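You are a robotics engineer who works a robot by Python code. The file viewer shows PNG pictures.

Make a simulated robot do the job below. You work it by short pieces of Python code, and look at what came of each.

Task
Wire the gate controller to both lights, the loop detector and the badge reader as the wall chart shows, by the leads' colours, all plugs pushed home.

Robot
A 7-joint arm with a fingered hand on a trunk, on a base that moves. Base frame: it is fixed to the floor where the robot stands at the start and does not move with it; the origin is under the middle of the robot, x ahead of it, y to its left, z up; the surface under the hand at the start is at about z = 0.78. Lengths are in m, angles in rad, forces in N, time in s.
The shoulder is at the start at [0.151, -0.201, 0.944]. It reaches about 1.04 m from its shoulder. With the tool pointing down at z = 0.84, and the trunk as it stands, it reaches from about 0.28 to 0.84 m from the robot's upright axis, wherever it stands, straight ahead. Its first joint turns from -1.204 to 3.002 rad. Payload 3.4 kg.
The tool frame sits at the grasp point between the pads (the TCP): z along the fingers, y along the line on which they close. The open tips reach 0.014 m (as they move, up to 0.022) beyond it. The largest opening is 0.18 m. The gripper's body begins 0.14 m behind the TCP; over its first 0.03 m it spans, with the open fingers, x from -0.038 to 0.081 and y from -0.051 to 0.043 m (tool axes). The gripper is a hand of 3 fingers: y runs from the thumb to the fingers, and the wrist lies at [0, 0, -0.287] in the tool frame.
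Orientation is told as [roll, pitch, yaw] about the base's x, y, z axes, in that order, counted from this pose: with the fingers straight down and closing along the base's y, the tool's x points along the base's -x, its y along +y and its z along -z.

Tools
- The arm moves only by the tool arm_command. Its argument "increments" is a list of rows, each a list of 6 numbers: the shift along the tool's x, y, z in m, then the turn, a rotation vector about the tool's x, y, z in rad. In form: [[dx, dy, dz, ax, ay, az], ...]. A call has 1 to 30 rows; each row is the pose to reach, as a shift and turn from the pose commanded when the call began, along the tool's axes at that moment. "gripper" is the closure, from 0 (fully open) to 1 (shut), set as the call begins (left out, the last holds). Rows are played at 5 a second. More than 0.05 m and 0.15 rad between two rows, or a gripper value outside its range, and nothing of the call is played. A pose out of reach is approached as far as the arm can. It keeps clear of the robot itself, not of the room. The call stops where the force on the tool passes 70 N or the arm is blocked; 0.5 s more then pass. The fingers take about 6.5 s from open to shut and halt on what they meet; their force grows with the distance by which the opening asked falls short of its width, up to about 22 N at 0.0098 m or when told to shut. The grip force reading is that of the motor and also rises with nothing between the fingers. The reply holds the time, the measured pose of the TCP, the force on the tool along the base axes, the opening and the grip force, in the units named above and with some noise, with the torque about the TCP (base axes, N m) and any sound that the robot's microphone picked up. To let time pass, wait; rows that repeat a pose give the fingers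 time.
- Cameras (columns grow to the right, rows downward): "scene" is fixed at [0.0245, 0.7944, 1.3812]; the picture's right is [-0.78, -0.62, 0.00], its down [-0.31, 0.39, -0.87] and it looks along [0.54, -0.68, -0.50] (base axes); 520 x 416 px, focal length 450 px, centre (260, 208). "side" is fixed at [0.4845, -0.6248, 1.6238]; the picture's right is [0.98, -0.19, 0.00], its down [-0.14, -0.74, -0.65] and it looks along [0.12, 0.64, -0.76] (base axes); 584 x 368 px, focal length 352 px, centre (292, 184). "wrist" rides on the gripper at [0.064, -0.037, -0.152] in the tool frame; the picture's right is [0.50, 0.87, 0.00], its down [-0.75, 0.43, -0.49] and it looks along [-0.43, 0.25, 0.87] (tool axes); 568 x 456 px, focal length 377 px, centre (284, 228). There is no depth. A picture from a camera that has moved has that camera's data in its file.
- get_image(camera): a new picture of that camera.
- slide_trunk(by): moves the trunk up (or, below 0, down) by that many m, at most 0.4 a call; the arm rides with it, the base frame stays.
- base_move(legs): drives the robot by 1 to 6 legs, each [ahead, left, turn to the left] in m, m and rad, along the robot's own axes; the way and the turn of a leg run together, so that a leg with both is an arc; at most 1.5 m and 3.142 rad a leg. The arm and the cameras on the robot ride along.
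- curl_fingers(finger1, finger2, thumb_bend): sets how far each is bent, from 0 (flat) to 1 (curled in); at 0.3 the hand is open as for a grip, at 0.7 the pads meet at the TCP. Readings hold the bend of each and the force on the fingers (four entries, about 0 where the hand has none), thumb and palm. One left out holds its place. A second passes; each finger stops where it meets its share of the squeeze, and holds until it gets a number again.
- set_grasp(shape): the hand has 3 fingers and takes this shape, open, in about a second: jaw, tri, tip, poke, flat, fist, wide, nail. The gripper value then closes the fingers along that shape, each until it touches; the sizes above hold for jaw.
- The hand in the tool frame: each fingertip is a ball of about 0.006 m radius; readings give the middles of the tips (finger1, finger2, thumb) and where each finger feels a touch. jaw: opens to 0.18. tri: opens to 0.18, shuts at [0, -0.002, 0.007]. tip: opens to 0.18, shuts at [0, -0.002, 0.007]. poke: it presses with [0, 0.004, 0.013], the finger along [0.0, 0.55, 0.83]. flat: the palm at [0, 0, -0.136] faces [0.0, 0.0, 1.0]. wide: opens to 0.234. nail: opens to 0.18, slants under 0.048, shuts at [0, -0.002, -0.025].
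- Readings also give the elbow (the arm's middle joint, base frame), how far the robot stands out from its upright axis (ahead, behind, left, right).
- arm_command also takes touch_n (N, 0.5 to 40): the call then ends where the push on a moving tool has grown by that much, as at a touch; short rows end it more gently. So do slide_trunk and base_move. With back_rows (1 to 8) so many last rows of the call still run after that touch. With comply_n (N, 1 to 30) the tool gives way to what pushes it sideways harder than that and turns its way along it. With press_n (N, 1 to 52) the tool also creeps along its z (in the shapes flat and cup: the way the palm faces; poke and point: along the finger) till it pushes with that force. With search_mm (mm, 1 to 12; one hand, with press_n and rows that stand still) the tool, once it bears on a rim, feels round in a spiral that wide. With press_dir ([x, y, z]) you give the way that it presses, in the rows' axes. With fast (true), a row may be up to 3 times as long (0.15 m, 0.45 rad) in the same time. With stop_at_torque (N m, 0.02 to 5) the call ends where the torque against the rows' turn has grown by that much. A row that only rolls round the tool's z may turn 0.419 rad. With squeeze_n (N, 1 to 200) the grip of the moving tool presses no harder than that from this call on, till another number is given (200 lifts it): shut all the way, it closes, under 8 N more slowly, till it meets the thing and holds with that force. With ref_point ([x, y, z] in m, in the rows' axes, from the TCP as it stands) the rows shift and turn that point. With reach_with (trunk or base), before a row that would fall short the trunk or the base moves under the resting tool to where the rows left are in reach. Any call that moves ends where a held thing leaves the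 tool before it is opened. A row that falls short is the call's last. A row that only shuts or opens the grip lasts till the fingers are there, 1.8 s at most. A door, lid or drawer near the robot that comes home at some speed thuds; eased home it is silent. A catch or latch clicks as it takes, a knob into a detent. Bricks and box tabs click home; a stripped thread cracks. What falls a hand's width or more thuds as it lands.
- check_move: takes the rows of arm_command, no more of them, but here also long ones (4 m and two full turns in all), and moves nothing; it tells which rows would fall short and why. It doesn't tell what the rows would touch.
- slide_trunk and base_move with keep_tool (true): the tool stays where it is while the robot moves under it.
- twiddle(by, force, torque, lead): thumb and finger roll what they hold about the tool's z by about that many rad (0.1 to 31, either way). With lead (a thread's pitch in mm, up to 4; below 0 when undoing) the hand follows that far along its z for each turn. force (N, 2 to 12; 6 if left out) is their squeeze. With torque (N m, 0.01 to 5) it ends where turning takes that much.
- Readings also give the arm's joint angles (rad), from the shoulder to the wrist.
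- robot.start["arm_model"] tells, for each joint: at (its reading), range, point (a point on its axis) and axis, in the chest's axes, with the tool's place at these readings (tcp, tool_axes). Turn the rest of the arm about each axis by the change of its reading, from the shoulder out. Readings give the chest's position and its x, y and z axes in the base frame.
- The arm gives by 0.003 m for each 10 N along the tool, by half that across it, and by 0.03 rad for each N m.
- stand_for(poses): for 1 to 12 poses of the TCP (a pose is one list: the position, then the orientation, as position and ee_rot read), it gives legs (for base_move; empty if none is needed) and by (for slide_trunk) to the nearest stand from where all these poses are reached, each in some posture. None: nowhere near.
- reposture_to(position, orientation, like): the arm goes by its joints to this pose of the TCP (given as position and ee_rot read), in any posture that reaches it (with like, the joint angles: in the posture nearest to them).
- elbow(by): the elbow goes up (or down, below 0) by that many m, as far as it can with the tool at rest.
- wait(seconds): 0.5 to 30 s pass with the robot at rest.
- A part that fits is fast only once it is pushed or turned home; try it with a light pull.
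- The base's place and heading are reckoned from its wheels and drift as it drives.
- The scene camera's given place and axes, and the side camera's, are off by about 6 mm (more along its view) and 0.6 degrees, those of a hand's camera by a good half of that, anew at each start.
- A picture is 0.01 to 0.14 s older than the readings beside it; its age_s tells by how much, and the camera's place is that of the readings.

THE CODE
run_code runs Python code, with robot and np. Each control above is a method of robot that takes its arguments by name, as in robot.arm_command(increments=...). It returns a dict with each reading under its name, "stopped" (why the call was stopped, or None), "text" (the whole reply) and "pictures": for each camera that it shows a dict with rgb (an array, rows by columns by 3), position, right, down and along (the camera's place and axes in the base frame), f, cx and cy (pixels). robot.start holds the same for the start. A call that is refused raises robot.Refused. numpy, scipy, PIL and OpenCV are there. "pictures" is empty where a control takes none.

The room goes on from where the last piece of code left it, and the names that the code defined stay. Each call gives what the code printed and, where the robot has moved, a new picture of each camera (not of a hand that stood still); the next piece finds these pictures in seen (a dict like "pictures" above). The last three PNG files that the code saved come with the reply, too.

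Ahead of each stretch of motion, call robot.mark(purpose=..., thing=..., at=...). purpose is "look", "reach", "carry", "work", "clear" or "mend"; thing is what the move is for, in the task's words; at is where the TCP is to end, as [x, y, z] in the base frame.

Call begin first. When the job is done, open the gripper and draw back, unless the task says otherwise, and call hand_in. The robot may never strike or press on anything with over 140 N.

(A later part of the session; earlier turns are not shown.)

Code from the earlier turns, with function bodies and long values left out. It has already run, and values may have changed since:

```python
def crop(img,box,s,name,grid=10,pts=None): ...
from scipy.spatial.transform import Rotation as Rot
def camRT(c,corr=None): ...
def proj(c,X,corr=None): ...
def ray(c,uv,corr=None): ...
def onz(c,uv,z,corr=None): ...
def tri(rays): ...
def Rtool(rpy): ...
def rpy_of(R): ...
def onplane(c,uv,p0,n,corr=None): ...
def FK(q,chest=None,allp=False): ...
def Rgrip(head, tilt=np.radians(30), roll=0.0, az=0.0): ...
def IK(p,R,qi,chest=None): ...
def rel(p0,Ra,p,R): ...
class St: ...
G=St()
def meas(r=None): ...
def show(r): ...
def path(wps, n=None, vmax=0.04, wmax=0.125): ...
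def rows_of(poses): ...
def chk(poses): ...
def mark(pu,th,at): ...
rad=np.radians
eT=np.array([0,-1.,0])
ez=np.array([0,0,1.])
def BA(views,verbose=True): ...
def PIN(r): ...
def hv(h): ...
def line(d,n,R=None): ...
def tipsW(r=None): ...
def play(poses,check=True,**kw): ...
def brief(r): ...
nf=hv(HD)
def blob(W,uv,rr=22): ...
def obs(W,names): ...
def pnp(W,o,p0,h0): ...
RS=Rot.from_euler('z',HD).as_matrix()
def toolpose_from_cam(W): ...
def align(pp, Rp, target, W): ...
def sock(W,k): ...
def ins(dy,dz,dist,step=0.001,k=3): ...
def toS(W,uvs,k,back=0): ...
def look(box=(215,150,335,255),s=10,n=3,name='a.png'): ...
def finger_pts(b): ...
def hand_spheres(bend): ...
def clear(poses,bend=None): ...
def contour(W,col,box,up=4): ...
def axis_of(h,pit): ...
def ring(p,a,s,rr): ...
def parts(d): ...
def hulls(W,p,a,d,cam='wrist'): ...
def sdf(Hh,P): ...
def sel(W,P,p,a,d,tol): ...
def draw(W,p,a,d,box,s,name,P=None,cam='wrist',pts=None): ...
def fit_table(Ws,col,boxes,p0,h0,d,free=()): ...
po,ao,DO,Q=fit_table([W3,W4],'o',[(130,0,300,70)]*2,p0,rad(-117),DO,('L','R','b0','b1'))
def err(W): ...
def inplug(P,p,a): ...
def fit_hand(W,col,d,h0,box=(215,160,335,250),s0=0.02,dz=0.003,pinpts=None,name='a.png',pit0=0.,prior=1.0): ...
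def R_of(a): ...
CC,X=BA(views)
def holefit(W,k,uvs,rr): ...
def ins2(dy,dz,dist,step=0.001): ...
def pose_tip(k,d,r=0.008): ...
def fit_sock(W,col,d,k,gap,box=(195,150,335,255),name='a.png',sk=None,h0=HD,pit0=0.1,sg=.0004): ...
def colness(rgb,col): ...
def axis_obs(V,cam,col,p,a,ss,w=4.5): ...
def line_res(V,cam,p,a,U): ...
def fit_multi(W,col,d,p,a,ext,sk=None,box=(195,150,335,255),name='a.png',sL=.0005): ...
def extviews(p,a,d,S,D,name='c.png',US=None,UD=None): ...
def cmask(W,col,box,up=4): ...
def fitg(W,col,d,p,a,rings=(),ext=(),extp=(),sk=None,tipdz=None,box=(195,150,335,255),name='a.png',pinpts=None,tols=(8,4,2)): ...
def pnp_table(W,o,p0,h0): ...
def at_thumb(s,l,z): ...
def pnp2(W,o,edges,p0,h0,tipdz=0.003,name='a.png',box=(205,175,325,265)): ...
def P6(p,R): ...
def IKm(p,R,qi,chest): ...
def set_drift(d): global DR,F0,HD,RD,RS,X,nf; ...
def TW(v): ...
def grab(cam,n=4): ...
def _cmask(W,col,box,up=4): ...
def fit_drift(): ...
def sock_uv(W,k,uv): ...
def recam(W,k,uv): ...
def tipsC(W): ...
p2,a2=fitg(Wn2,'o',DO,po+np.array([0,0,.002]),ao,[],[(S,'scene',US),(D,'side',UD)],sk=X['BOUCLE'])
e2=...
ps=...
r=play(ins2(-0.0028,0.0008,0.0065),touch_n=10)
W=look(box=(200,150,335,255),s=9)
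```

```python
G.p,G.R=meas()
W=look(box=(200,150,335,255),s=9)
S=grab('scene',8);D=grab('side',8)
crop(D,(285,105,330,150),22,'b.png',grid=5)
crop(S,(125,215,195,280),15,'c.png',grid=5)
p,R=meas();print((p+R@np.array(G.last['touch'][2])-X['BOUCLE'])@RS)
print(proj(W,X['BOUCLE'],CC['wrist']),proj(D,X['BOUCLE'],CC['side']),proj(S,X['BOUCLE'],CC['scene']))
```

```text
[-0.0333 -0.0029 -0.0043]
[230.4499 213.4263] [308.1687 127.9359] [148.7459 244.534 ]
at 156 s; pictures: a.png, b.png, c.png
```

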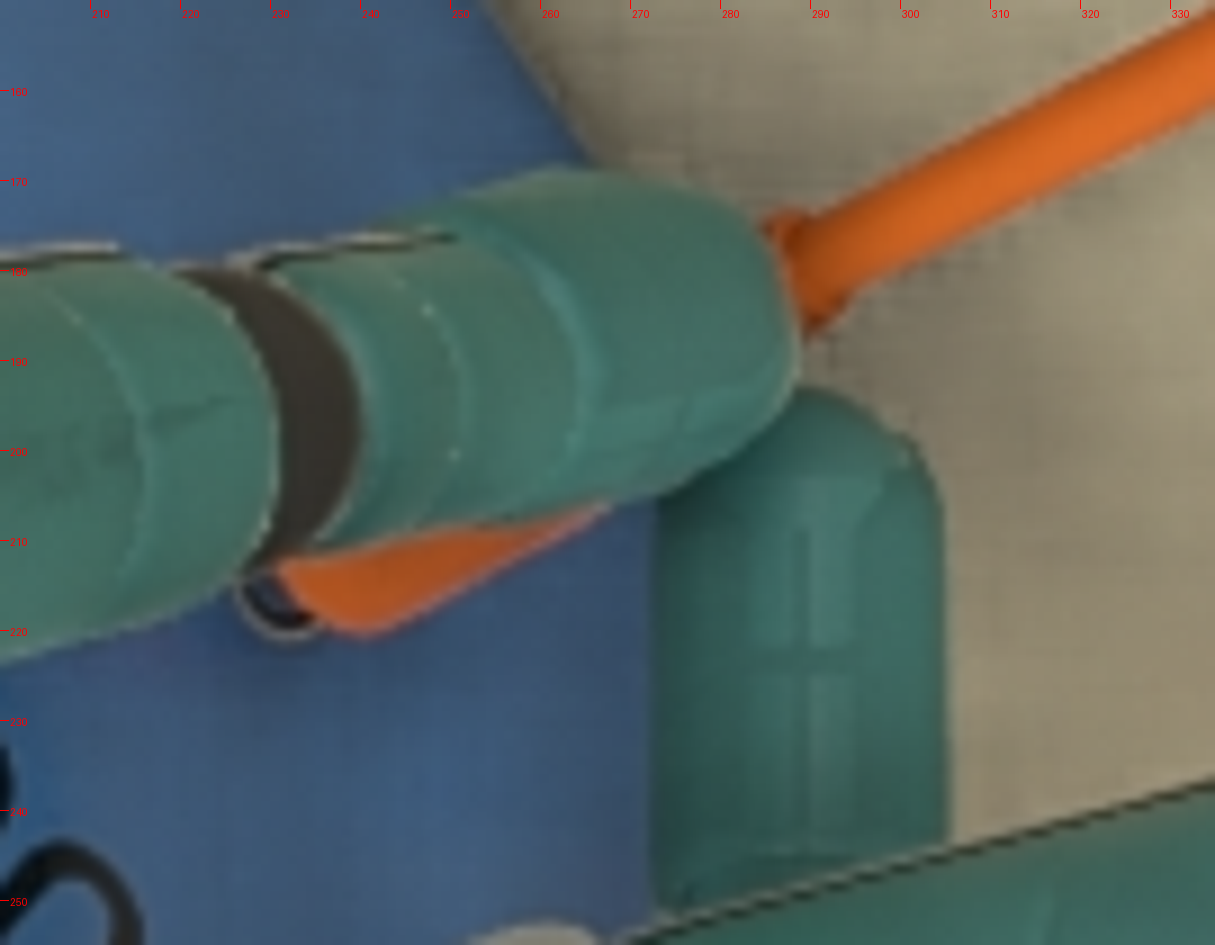

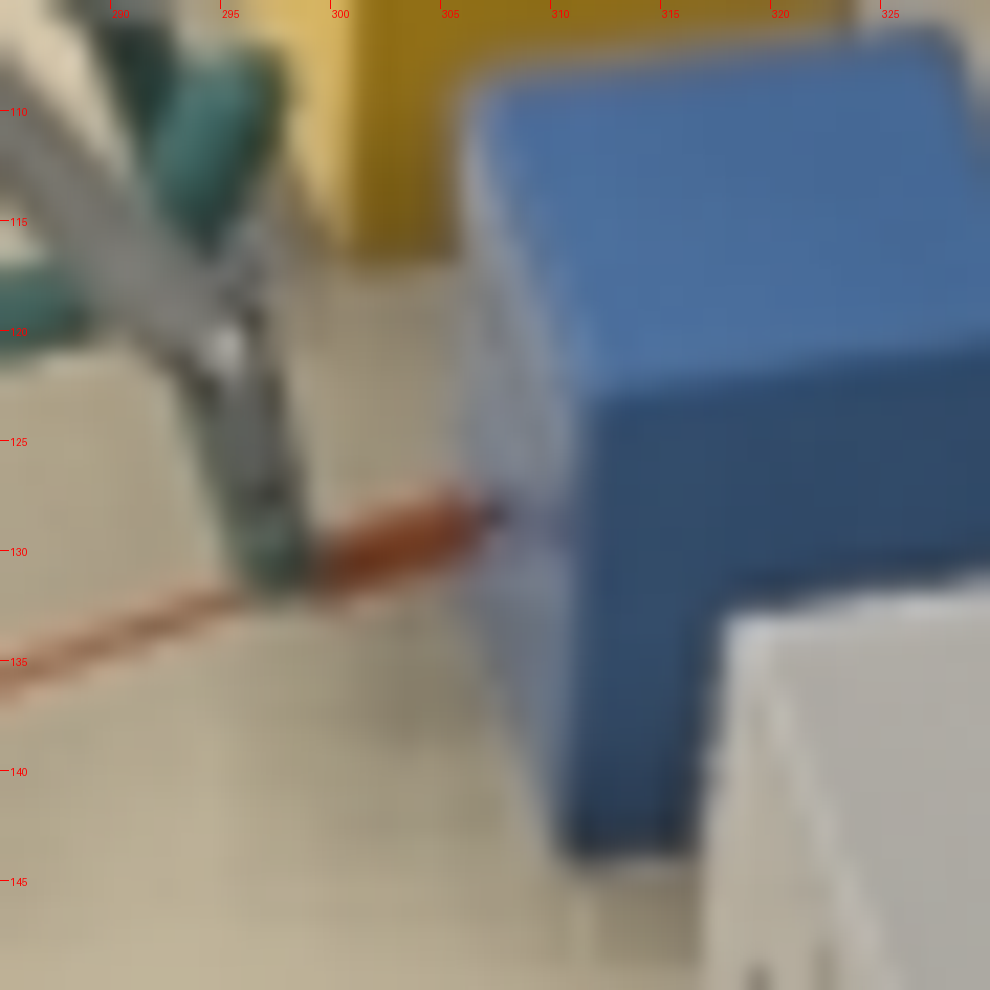

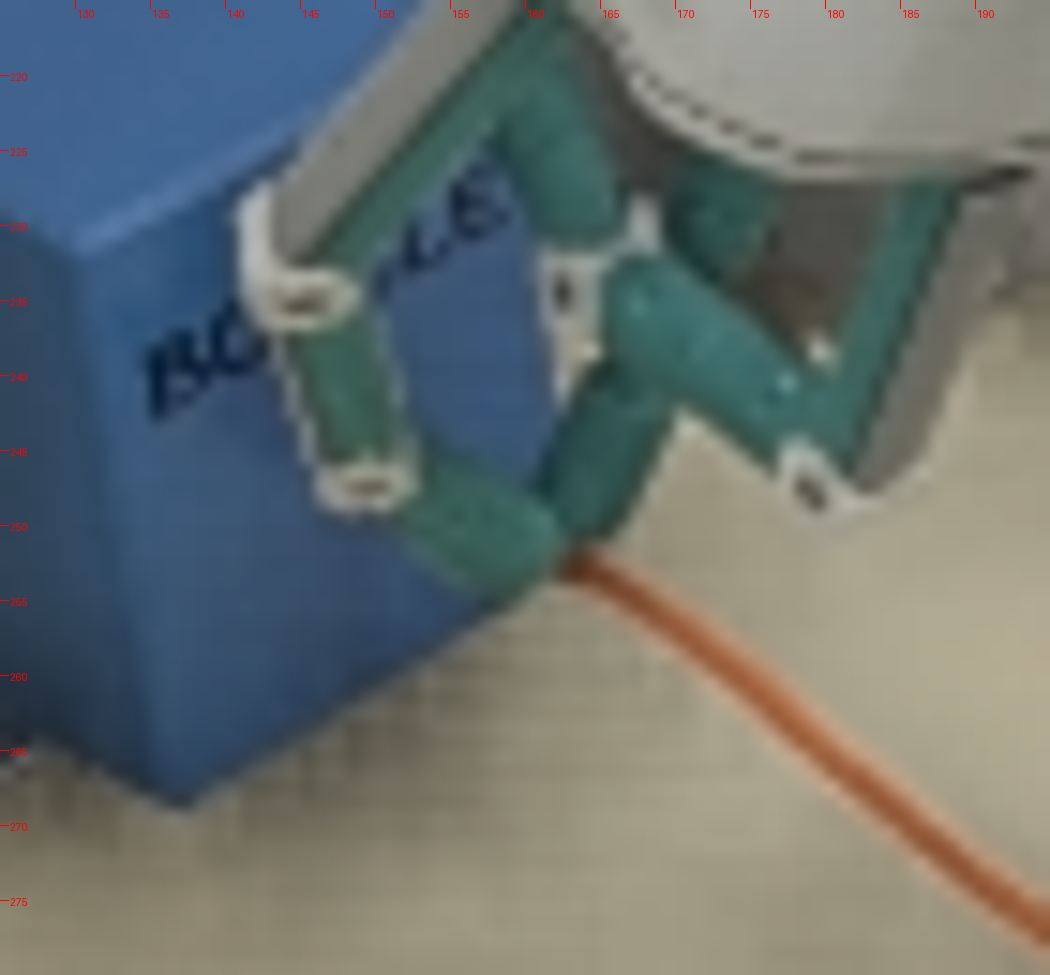

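```python
RB=Rtool([-0.294,-0.465,0.555])
pt=np.array([0.6672,0.3128,0.8298])
mark('mend','orange plug at the loop detector',pt)
r=play(path([(pt,RB)],n=3));brief(r)
r=robot.curl_fingers(finger2=0.65,thumb_bend=0.65);G.last=r;brief(r)
W=look(box=(200,150,335,255),s=9)
S=grab('scene',8);D=grab('side',8)
print((tipsW()[1:]-X['BOUCLE'])@RS,(tipsC(W)-X['BOUCLE'])@RS)
```

```text
t 157.0 stop None p [0.6696, 0.3109, 0.83] rpy [-0.298, -0.468, 0.557] F [-1.1, 0.7, 0.8] M [0.01, -0.03, 0.01] 
  ff [0.0, 0.0, 0.0, 0.0, 0.0, 0.0] bend [1.0, 0.7, 0.7] tips [[-0.0049, 0.0039, 0.0077], [0.0002, -0.0056, 0.007]] q [2.398, 0.436, -1.702, 1.908, 1.33, -1.45, -0.567]
t 158.3 stop None p [0.6696, 0.3107, 0.8298] rpy [-0.298, -0.468, 0.557] F [-0.1, -0.6, 0.8] M [0.03, -0.01, 0.03] 
  ff [0.1, 0.0, 0.0, 0.1, 0.0, 0.0] bend [1.0, 0.65, 0.65] tips [[-0.0145, 0.0086, 0.0083], [-0.0003, -0.0187, 0.0082]] q [2.398, 0.436, -1.702, 1.909, 1.33, -1.452, -0.567]
   mean force : [-0.04, -0.05, -0.02]
[[-0.0354  0.0125  0.0023]
 [-0.0361 -0.0183  0.0031]] [[-0.0363  0.0139  0.0013]
 [-0.0369 -0.0169  0.0022]]
at 158 s; pictures: scene, wrist, side, a.png
```

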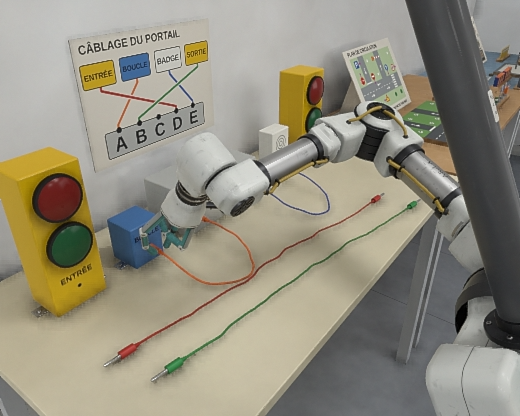

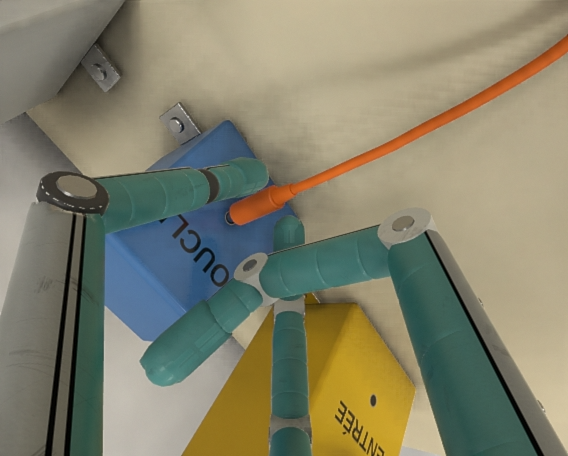

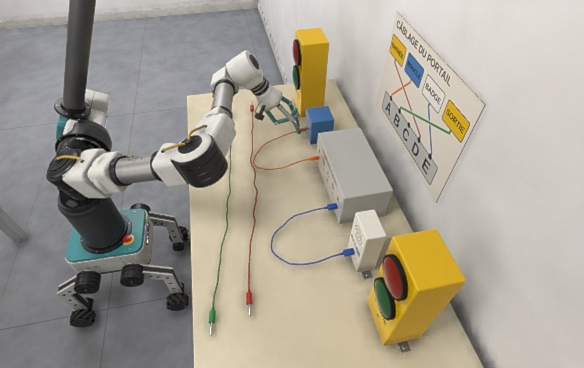

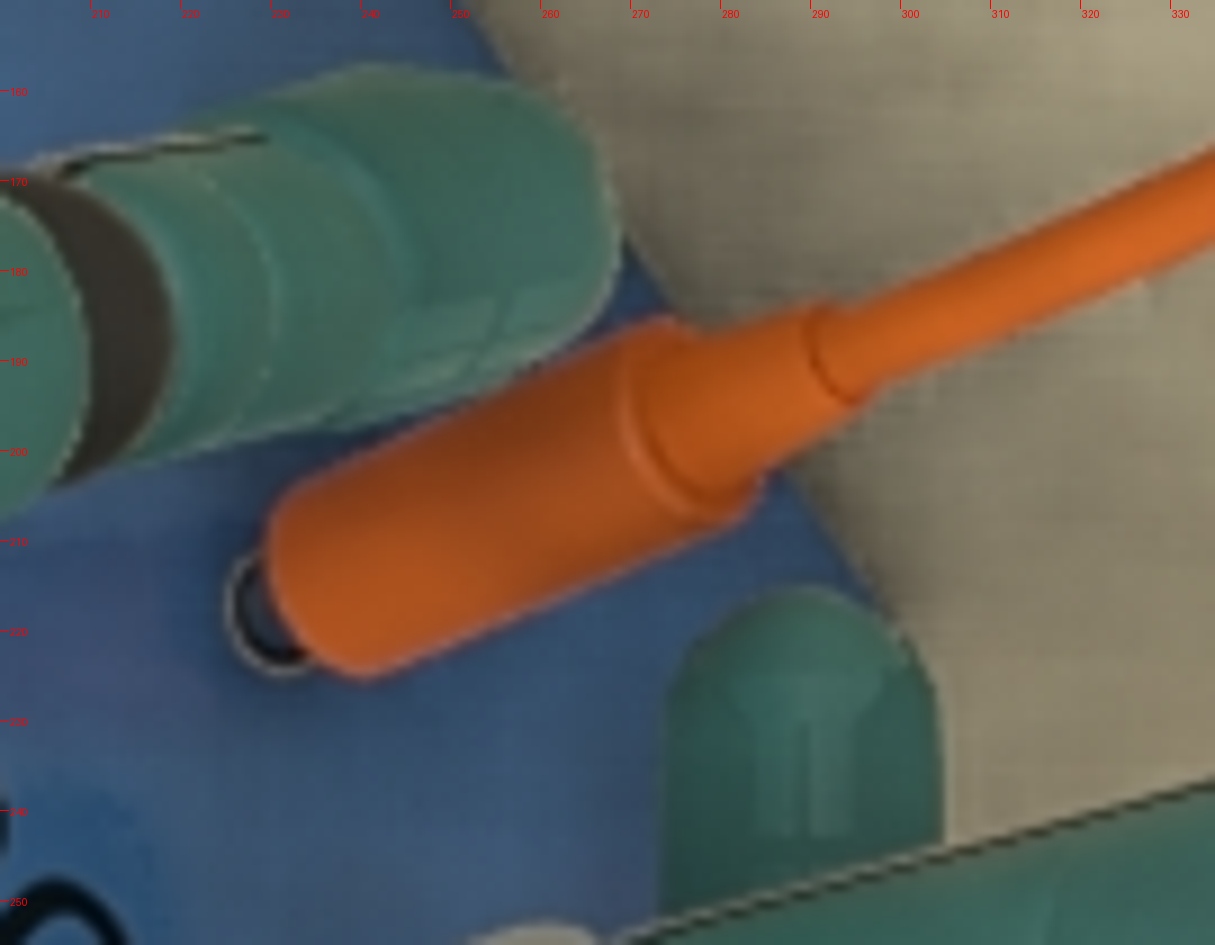

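```python
Ws=[grab('wrist',1) for i in range(6)]
print(np.array([toolpose_from_cam(w)[0] for w in Ws]))
print(p2,a2,(p2-X['BOUCLE'])@RS)
W2=recam(W,'BOUCLE',(231.3,217.8))
UD=axis_obs(D,'side','o',p2,a2,[-.006,-.012,-.018])
p3,a3=fitg(W2,'o',DO,p2,a2,rings=[('b0',[(270.5,191),(271.5,197),(274.5,202.5),(278,205.5)]),('b1',[(290,186.5),(290.5,190),(293,194)])],sk=X['BOUCLE']+np.array([0,0,-.0005]))
print((p3-X['BOUCLE'])@RS,(p3-a3*.029-X['BOUCLE'])@RS,(p3-a3*.036-X['BOUCLE'])@RS)
extviews(p3,a3,DO,S,D)
```

```text
[[0.6687 0.312  0.8289]
 [0.6687 0.312  0.8289]
 [0.6687 0.312  0.8289]
 [0.6687 0.312  0.8289]
 [0.6687 0.312  0.8289]
 [0.6687 0.312  0.8289]]
[0.7133 0.3137 0.823 ] [ 0.9918 -0.0391  0.1217] [-0.0038  0.0006 -0.0017]
cam shift [ 0.0014 -0.0012  0.0012]
front [0.714  0.3133 0.8227] head,pitch [3.1046 9.784 ] L [0.0287] sd [0.0007 0.0003 0.0005 0.0078 0.0178] [] 
 tips [[-0.0301  0.0135  0.0099]
 [-0.0316 -0.0172  0.011 ]]
[-0.0032  0.0002 -0.0021] [-0.0318 -0.0007 -0.007 ] [-0.0386 -0.001  -0.0082]
at 158 s; pictures: a.png, c.png
```

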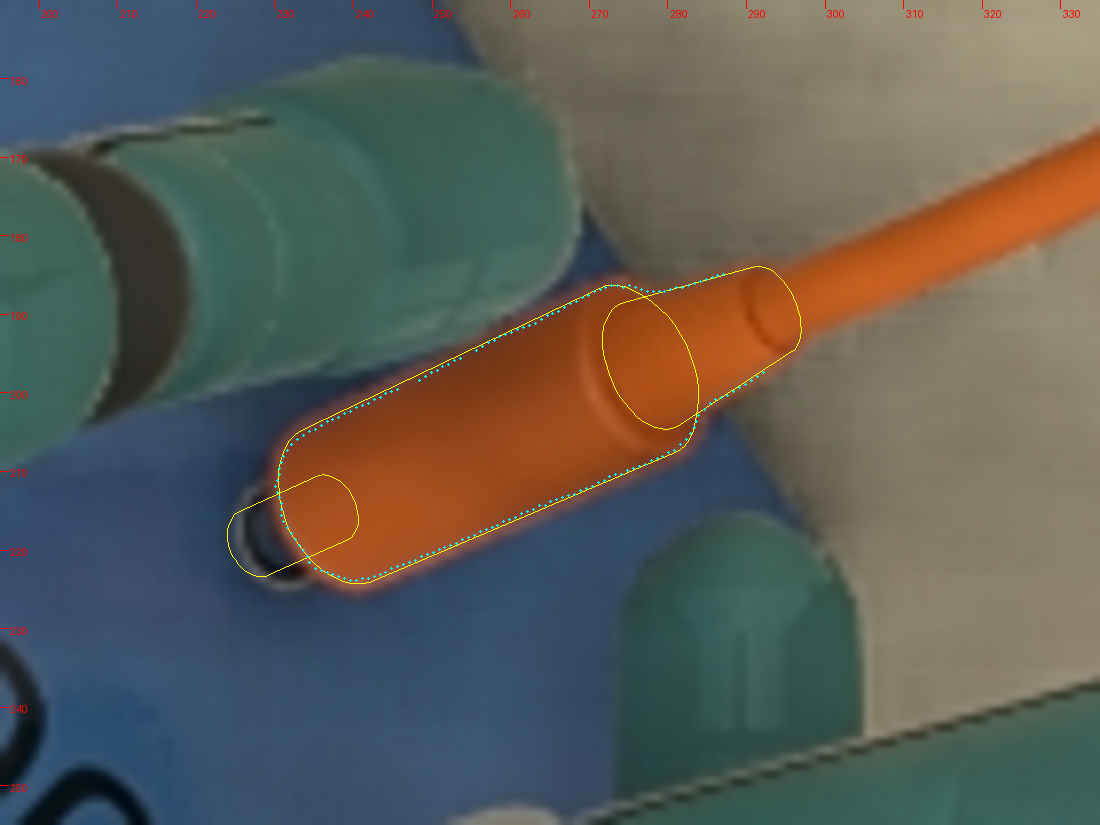

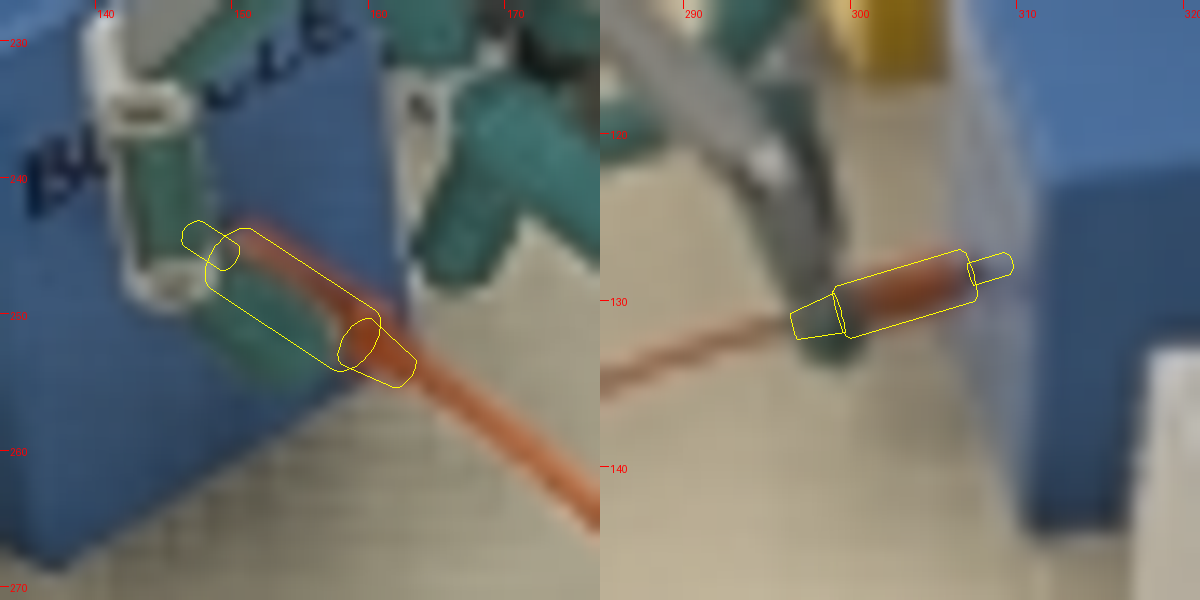

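```python
pc=toolpose_from_cam(W2)[0];print(pc,G.p)
G.p=(pc+meas()[0]+toolpose_from_cam(W)[0])/3
d=R_of(a3)@np.array([-0.0008,0.0004,-0.0068]);print(d)
mark('mend','orange plug at the loop detector',G.p+d)
r=play(path([(G.p+d,G.R)],n=3));brief(r)
W=look(box=(215,150,335,255),s=10)
W2=recam(W,'BOUCLE',proj(W,X['BOUCLE'],CC['wrist']))
print(inplug(tipsW()[1:],p3,a3),inplug(tipsC(W),p3,a3))
draw(W,p3,a3,DO,(215,150,335,255),10,'b.png')
```

```text
[0.67   0.3108 0.8301] [0.6672 0.3128 0.8298]
[ 0.0003  0.0004 -0.0068]
t 159.3 stop None p [0.67, 0.3121, 0.8238] rpy [-0.298, -0.468, 0.557] F [-0.1, 0.4, -1.2] M [0.01, 0.04, 0.01] 
  ff [0.0, 0.0, 0.0, 0.1, 0.0, 0.0] bend [1.0, 0.65, 0.65] tips [[-0.0145, 0.0086, 0.0083], [-0.0003, -0.0187, 0.0082]] q [2.388, 0.436, -1.709, 1.911, 1.318, -1.447, -0.56]
cam shift [ 0. -0.  0.]
[[-0.0311  0.0147  0.0037]
 [-0.0327 -0.016   0.0048]] [[-0.0316  0.015   0.0026]
 [-0.0331 -0.0157  0.0036]]
at 159 s; pictures: scene, wrist, side, a.png, b.png
```

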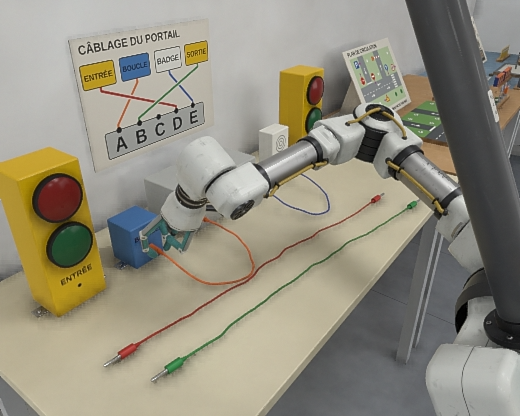

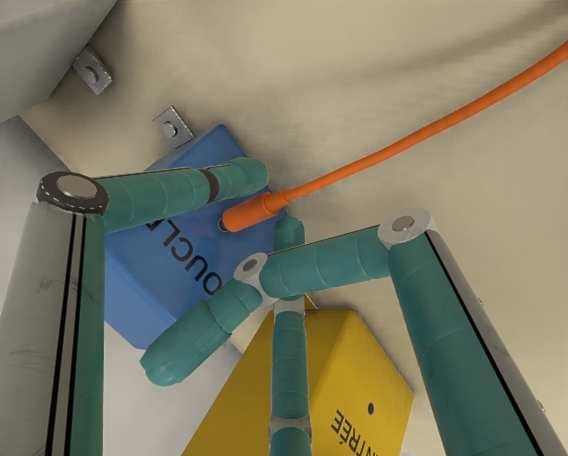

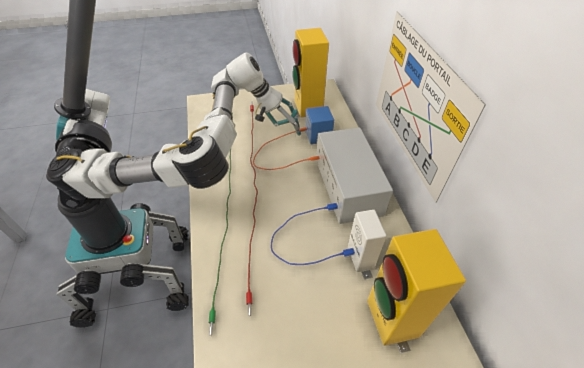

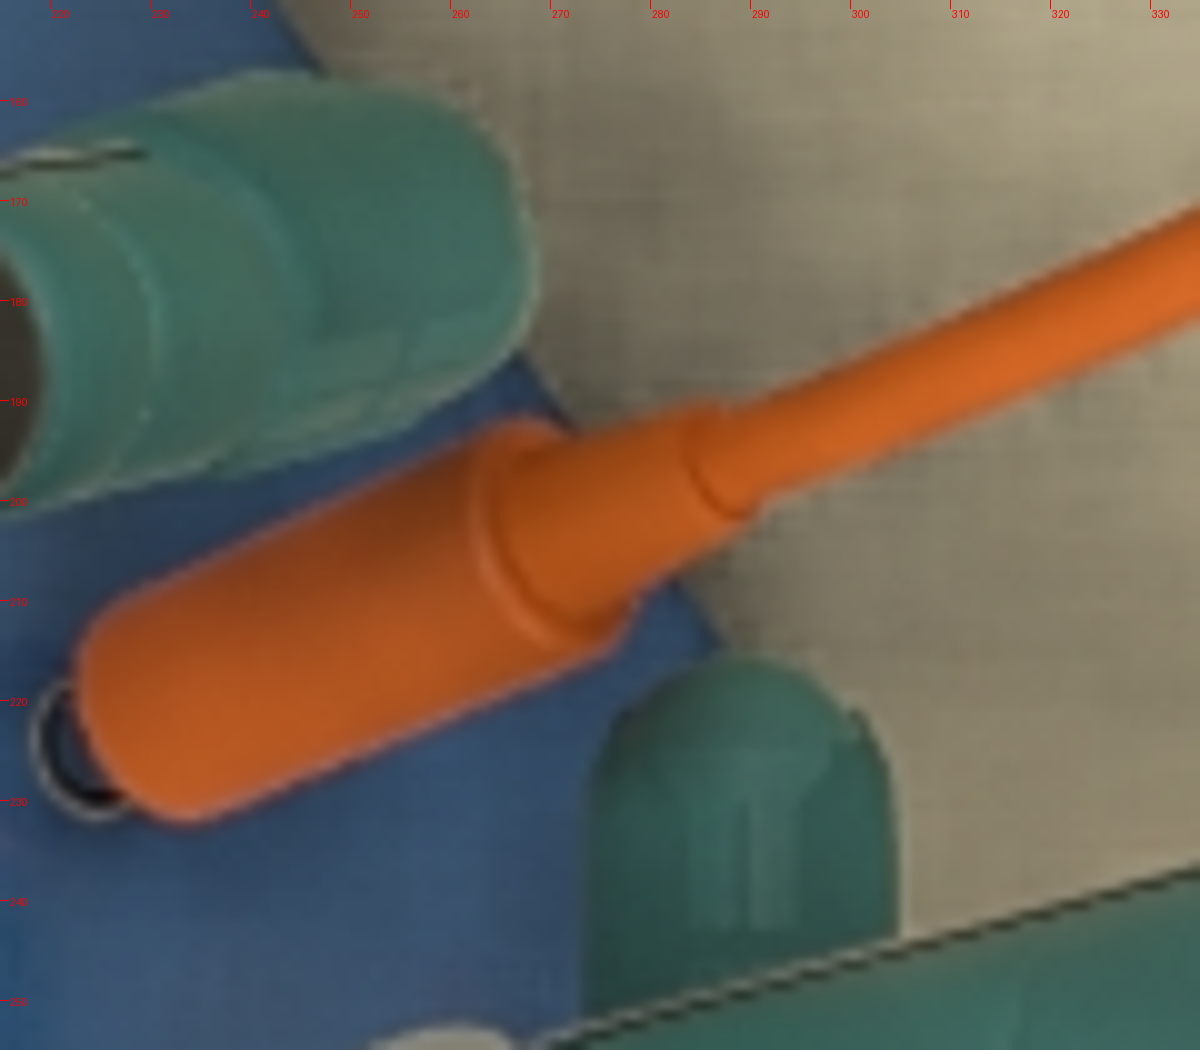

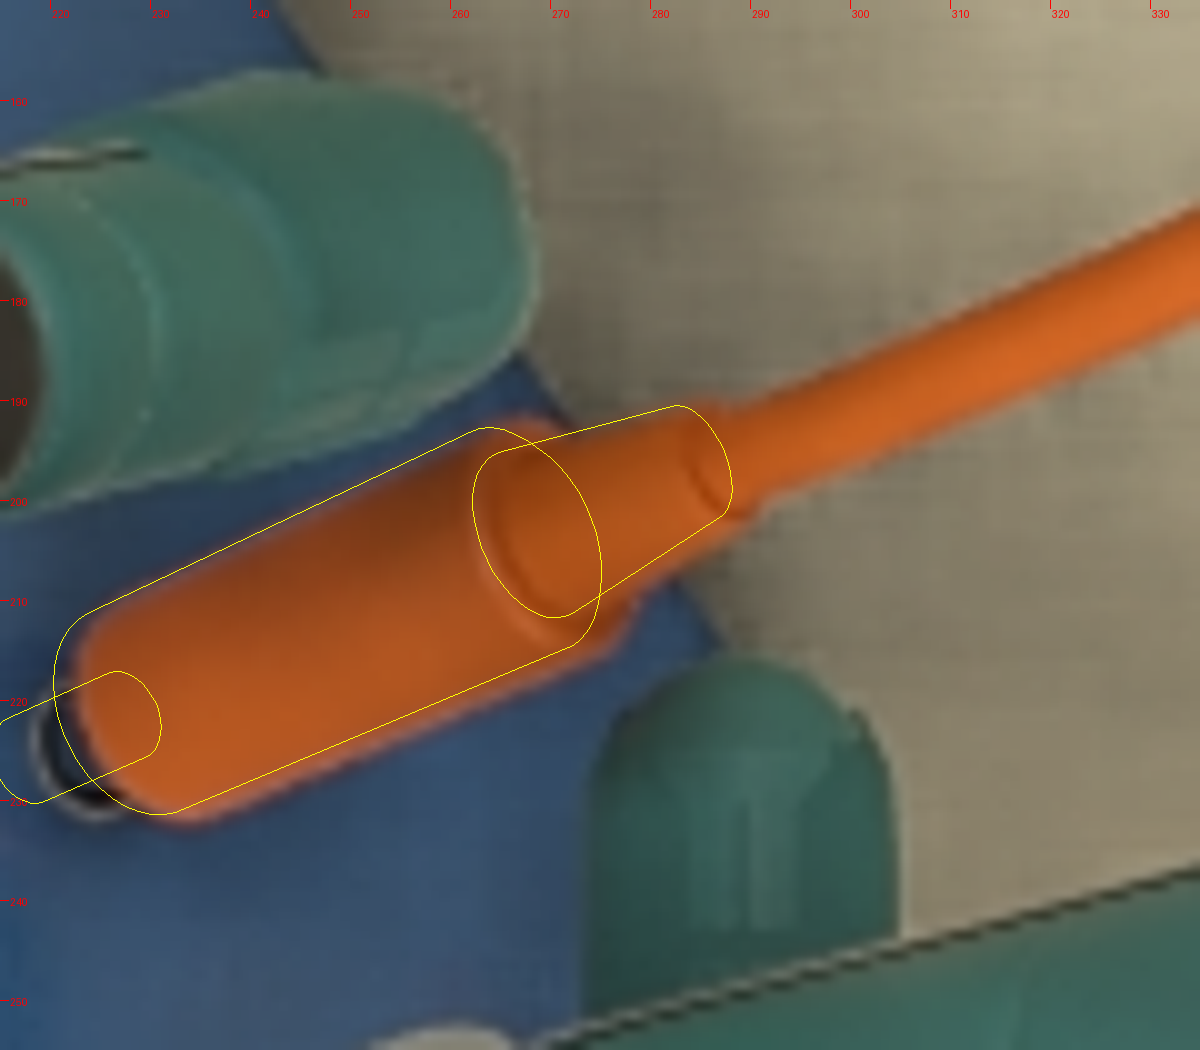

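```python
r=play(line(RS@np.array([0,-0.0007,-0.0018]),1));brief(r)
W0=look(box=(215,150,335,255),s=10,name='b.png')
r=robot.curl_fingers(finger2=0.71,thumb_bend=0.705);G.last=r;brief(r)
W=look(box=(200,150,335,255),s=9)
def rep(k,W):
    r=G.last;p,R=meas();print('tips',(tipsW()[1:]-X[k])@RS,(tipsC(W)-X[k])@RS,'sep',np.linalg.norm(np.diff(tipsW()[1:],axis=0)))
    if 'touch' in r:
        for i in (1,2):
            if r['touch'][i] is not None: print(' n',i,(R@(np.array(r['touch'][i])-r['fingertips'][i]))@RS,'at',(p+R@np.array(r['touch'][i])-X[k])@RS)
rep('BOUCLE',W)
```

```text
t 160.0 stop None p [0.6702, 0.3117, 0.8214] rpy [-0.298, -0.468, 0.557] F [-0.1, 0.4, -0.4] M [-0.02, -0.01, -0.02] 
  ff [0.0, 0.0, 0.1, 0.1, 0.0, 0.0] bend [1.0, 0.65, 0.65] tips [[-0.0145, 0.0086, 0.0083], [-0.0003, -0.0187, 0.0082]] q [2.386, 0.436, -1.709, 1.911, 1.314, -1.445, -0.56]
t 161.1 stop None p [0.6705, 0.3123, 0.822] rpy [-0.298, -0.468, 0.557] F [2.6, 0.5, 0.2] M [0.0, -0.03, -0.02] 
  ff [0.1, 6.9, 0.0, 0.0, 7.1, 0.0] bend [1.0, 0.7, 0.7] tips [[-0.0037, 0.0045, 0.007], [0.0003, -0.0072, 0.0078]] q [2.384, 0.436, -1.71, 1.911, 1.312, -1.445, -0.56]
   mean force : [0.66, 0.27, 0.13]
   touch : [None, [-0.0046, 0.0013, 0.006], [-0.0015, -0.0048, 0.0062]]
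tips [[-0.0419  0.0056 -0.0082]
 [-0.0401 -0.0067 -0.0076]] [[-0.042   0.0061 -0.0096]
 [-0.0402 -0.0061 -0.0091]] sep 0.012390722335683255
 n 1 [ 0.0014 -0.0024  0.0021] at [-0.0405  0.0031 -0.0061]
 n 2 [-0.0004  0.003   0.0015] at [-0.0405 -0.0037 -0.0061]
at 161 s; pictures: scene, wrist, side, b.png, a.png
```

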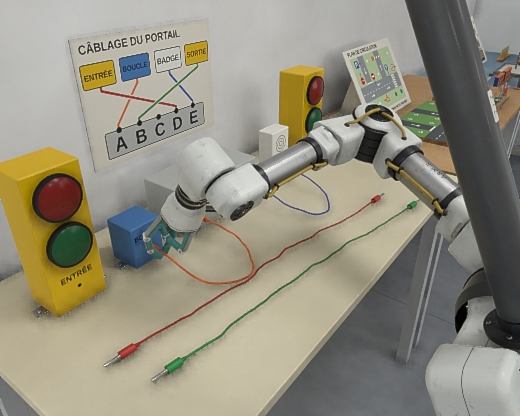

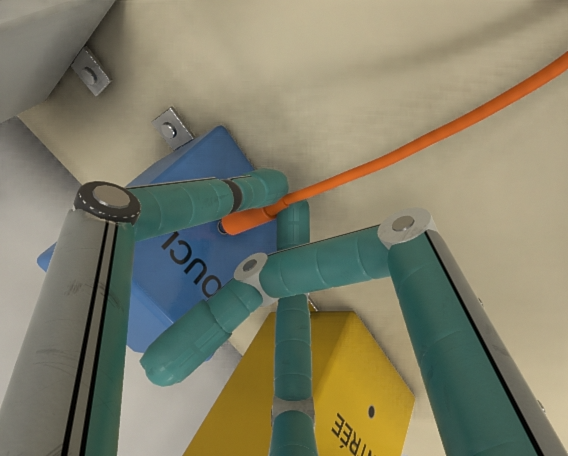

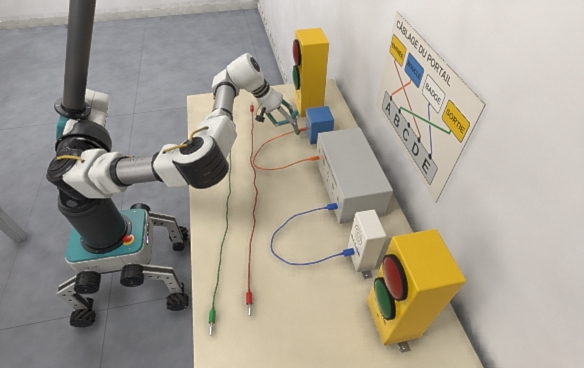

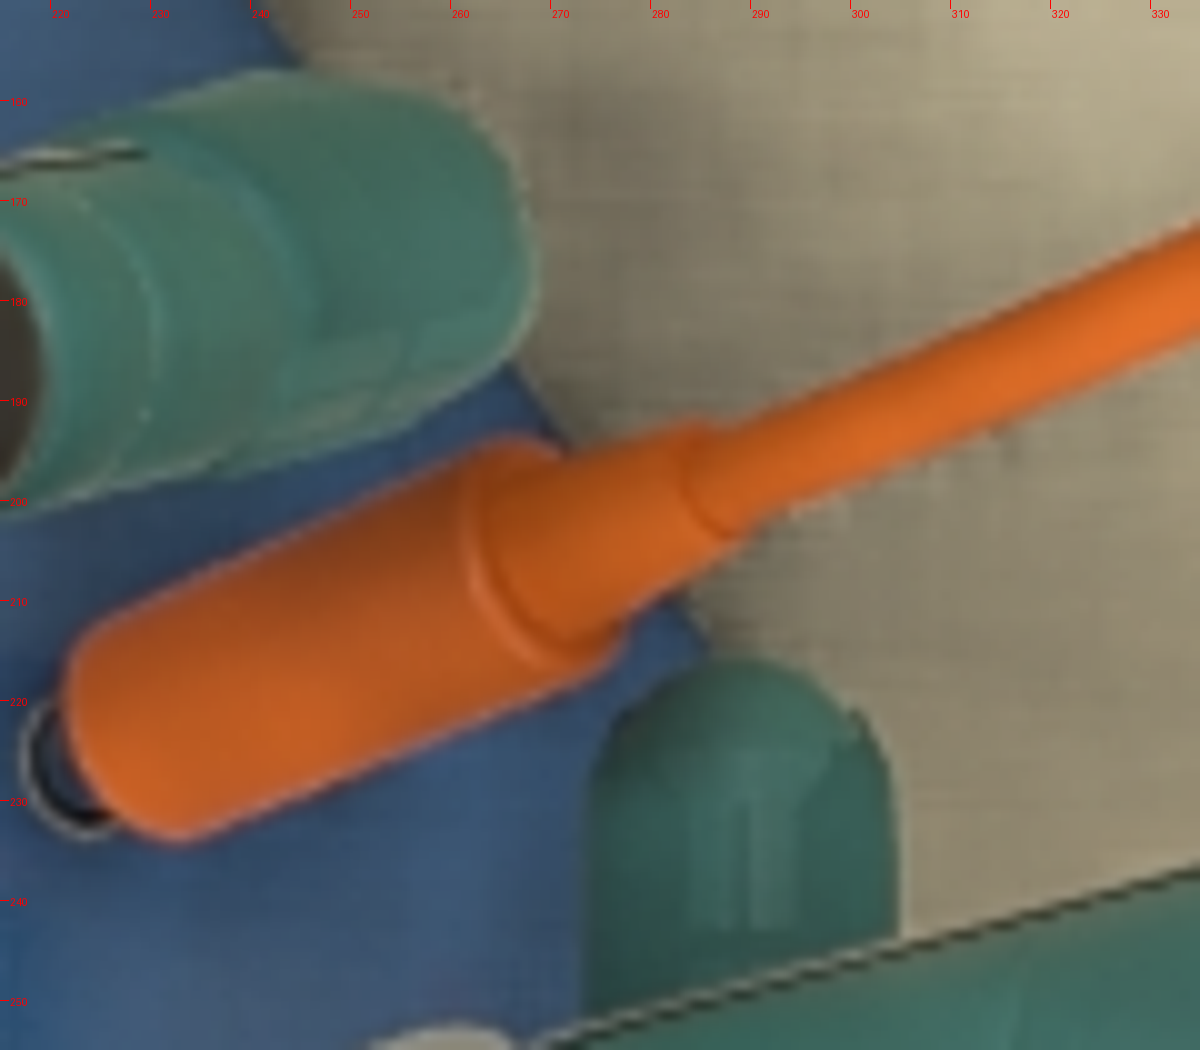

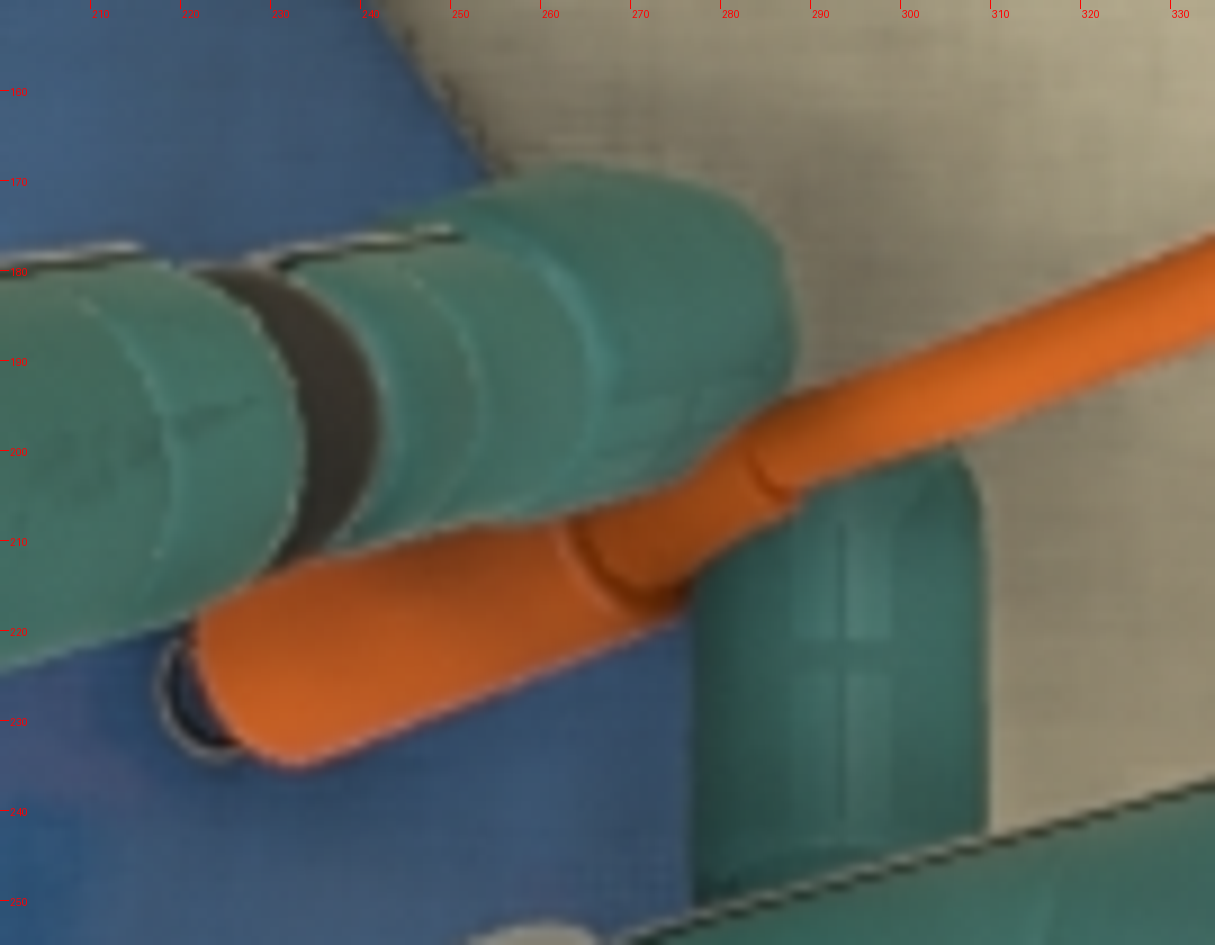

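```python
print(np.degrees(np.arccos(-G.R[2,2])), G.R[:,2]@RS)
for b,e in ((0.70,e2),(0.70,eT)):
    J=finger_pts(b);P=np.array([e*q[0]+ez*q[1] for q in J]);print(((P@G.R.T+G.p)-X['BOUCLE'])@RS)
tm=np.array(G.last['fingertips'][1:]).mean(0)
def about(pt_new,dth,tm=tm):
    R=Rot.from_rotvec(RS[:,1]*dth).as_matrix()@G.R;return pt_new-R@tm,R
for dth in (0,8,12,16,20,25,30):
    ps=[about(X['BOUCLE']+RS@np.array([x,0,-.002]),rad(dth)) for x in (-.04,-.026)]
    print(dth,clear(ps),chk(ps)[0])
```

```text
31.18832152424426 [ 0.5169 -0.0307 -0.8555]
[[-0.1064  0.0282  0.1255]
 [-0.0573  0.047   0.0704]
 [-0.0395  0.0303  0.0221]
 [-0.0409  0.0035 -0.0082]]
[[-0.1095 -0.0236  0.1255]
 [-0.0629 -0.0481  0.0704]
 [-0.0433 -0.0336  0.0221]
 [-0.0415 -0.0069 -0.0082]]
0 {'boucle': (0.0149, 1, 34)} True
8 {'boucle': (0.0106, 1, 34)} True
12 {'boucle': (0.0085, 1, 34)} True
16 {'boucle': (0.0065, 1, 34)} True
20 {'boucle': (0.0044, 1, 34)} True
25 {'boucle': (-0.0001, 1, 31)} True
30 {'boucle': (-0.0047, 1, 30)} True
at 161 s; pictures: scene, wrist, side
```

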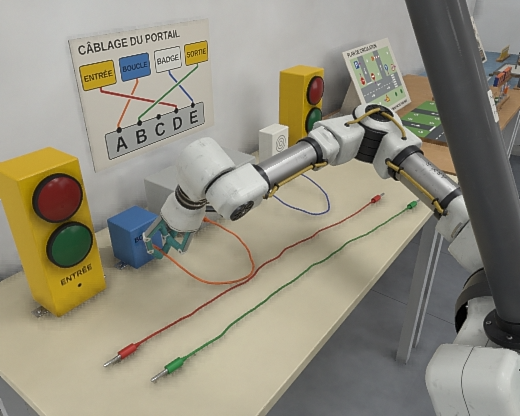

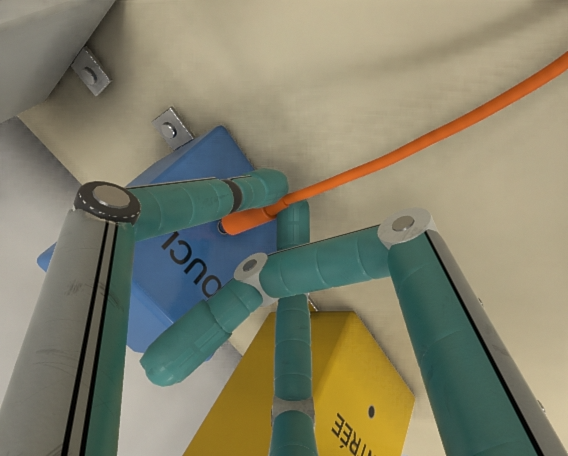

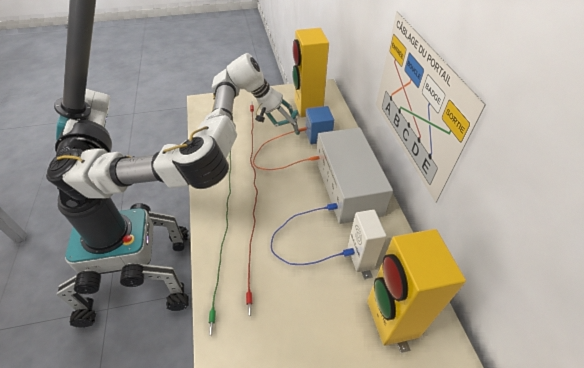

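```python
tc=np.array([-0.0030,-0.0017,0.0063])
c0=G.p+G.R@tc
ps=[about(c0+RS@np.array([0.002*f,0.0003*f,0.004*f]),rad(18*f),tc) for f in (0.08,0.25,0.48,0.72,0.9,1.0)]
mark('work','orange plug into the loop detector',ps[-1][0]+RS@np.array([.009,0,0]))
r=play(ps);brief(r)
W=look(box=(200,150,335,255),s=9);rep('BOUCLE',W)
```

```text
t 162.0 stop stopped in row 3: the held thing left the tool; the commanded pose is now the measured one p [0.6724, 0.3117, 0.8233] rpy [-0.253, -0.396, 0.536] F [-0.7, -0.1, 0.2] M [0.04, 0.01, 0.0] 
  ff [0.0, 0.0, 0.1, 0.1, 0.0, 0.0] bend [1.0, 0.71, 0.7] tips [[-0.0028, 0.0039, 0.0058], [0.0003, -0.0072, 0.0078]] q [2.386, 0.412, -1.681, 1.829, 1.415, -1.471, -0.632]
   stopped in row 3 : the held thing left the tool; the commanded pose is now the measured one
tips [[-0.0415  0.004  -0.0064]
 [-0.0387 -0.0074 -0.0068]] [[-0.0426  0.0036 -0.0076]
 [-0.0399 -0.0077 -0.0081]] sep 0.011697008164483765
at 162 s; pictures: scene, wrist, side, a.png
```

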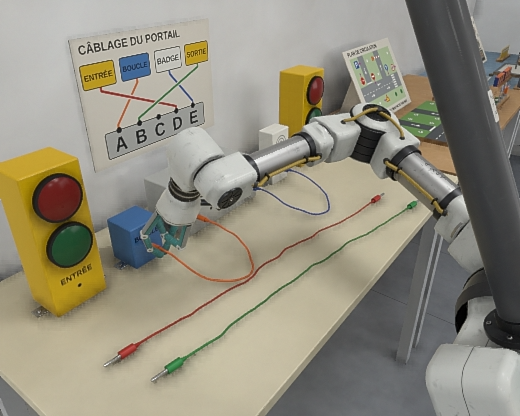

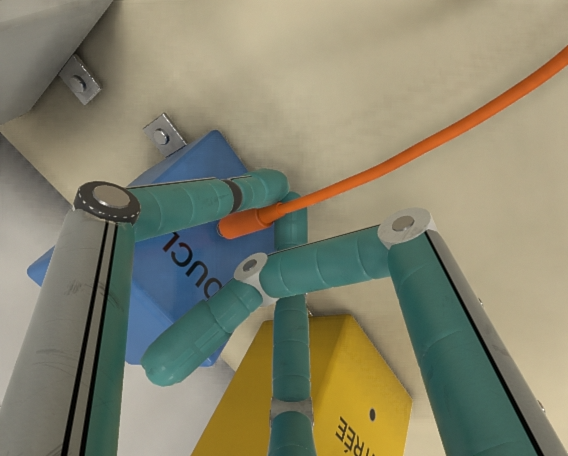

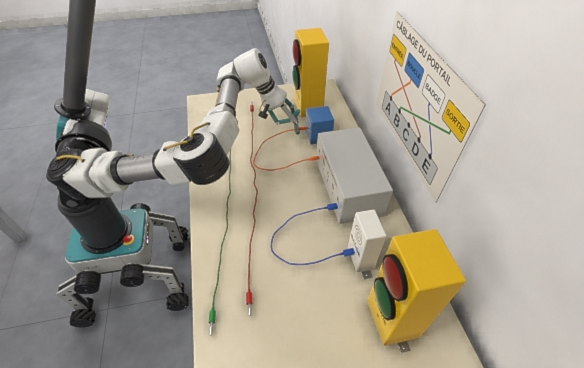

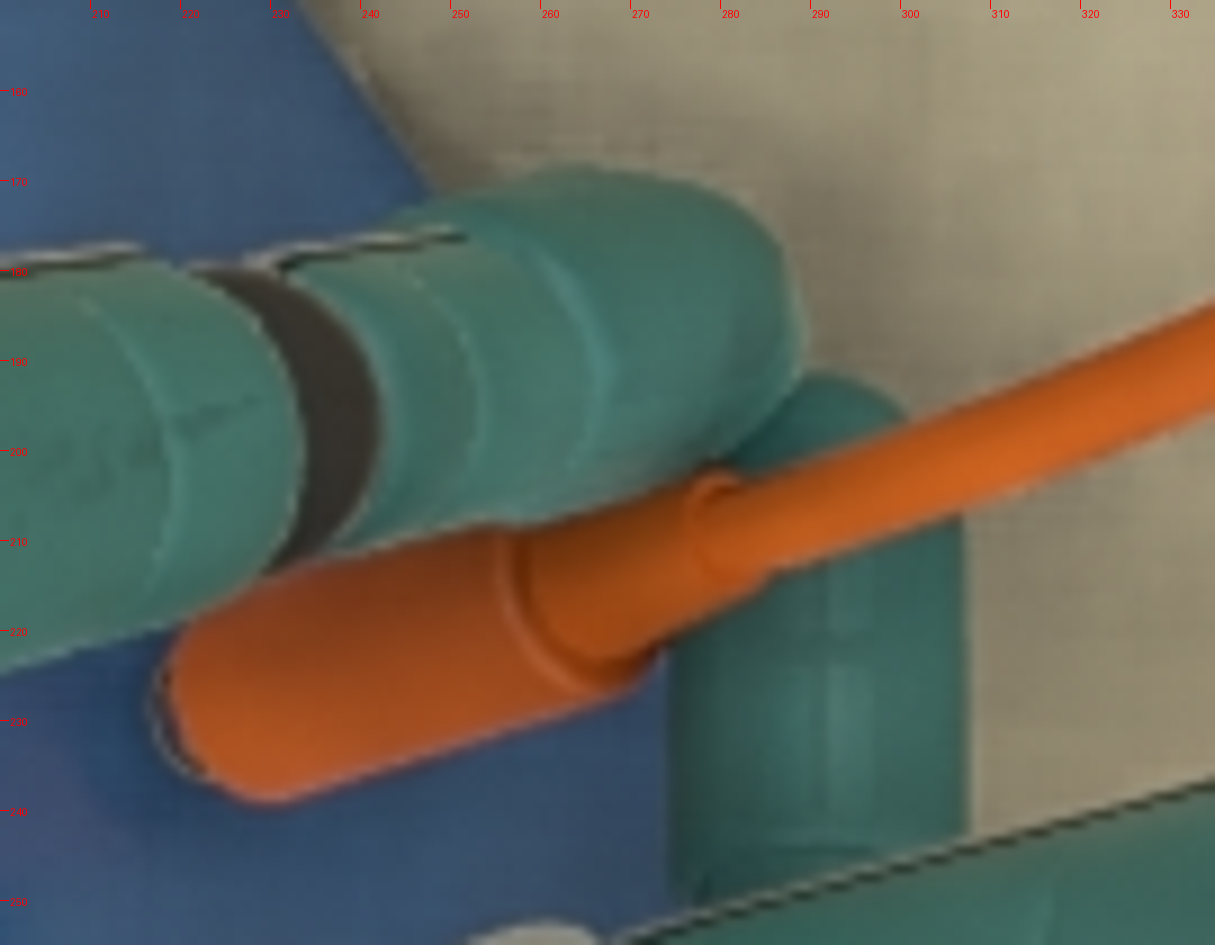

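```python
pm,Rm=toolpose_from_cam(W);G.p=(meas()[0]+pm)/2;G.R=meas()[1]
S=grab('scene',8);D=grab('side',8)
crop(W,(205,205,255,250),22,'b.png',grid=5)
print(proj(W,X['BOUCLE'],CC['wrist']))
W2=recam(W,'BOUCLE',(223.4,229.3))
p4,a4=fitg(W2,'o',DO,X['BOUCLE']-nf*.003,nf,rings=[('b0',[(258.3,213),(259.5,218),(262,222),(265,224)]),('b1',[(276,207),(277,211),(280,214.5),(279,202.5)])],sk=X['BOUCLE']+np.array([0,0,-.0003]))
print((p4-X['BOUCLE'])@RS,(p4-a4*.029-X['BOUCLE'])@RS,(p4-a4*.036-X['BOUCLE'])@RS)
extviews(p4,a4,DO,S,D)
```

```text
[220.6141 231.3998]
cam shift [ 0.0011 -0.      0.0014]
front [0.7145 0.3132 0.8239] head,pitch [ 2.7532 -2.7311] L [0.0287] sd [0.0009 0.0004 0.0006 0.0091 0.0147] [] 
 tips [[-0.0385  0.0045 -0.0073]
 [-0.036  -0.0069 -0.0076]]
[-0.0027  0.0001 -0.0009] [-0.0316 -0.0007  0.0005] [-0.0386 -0.0009  0.0009]
at 162 s; pictures: b.png, a.png, c.png
```

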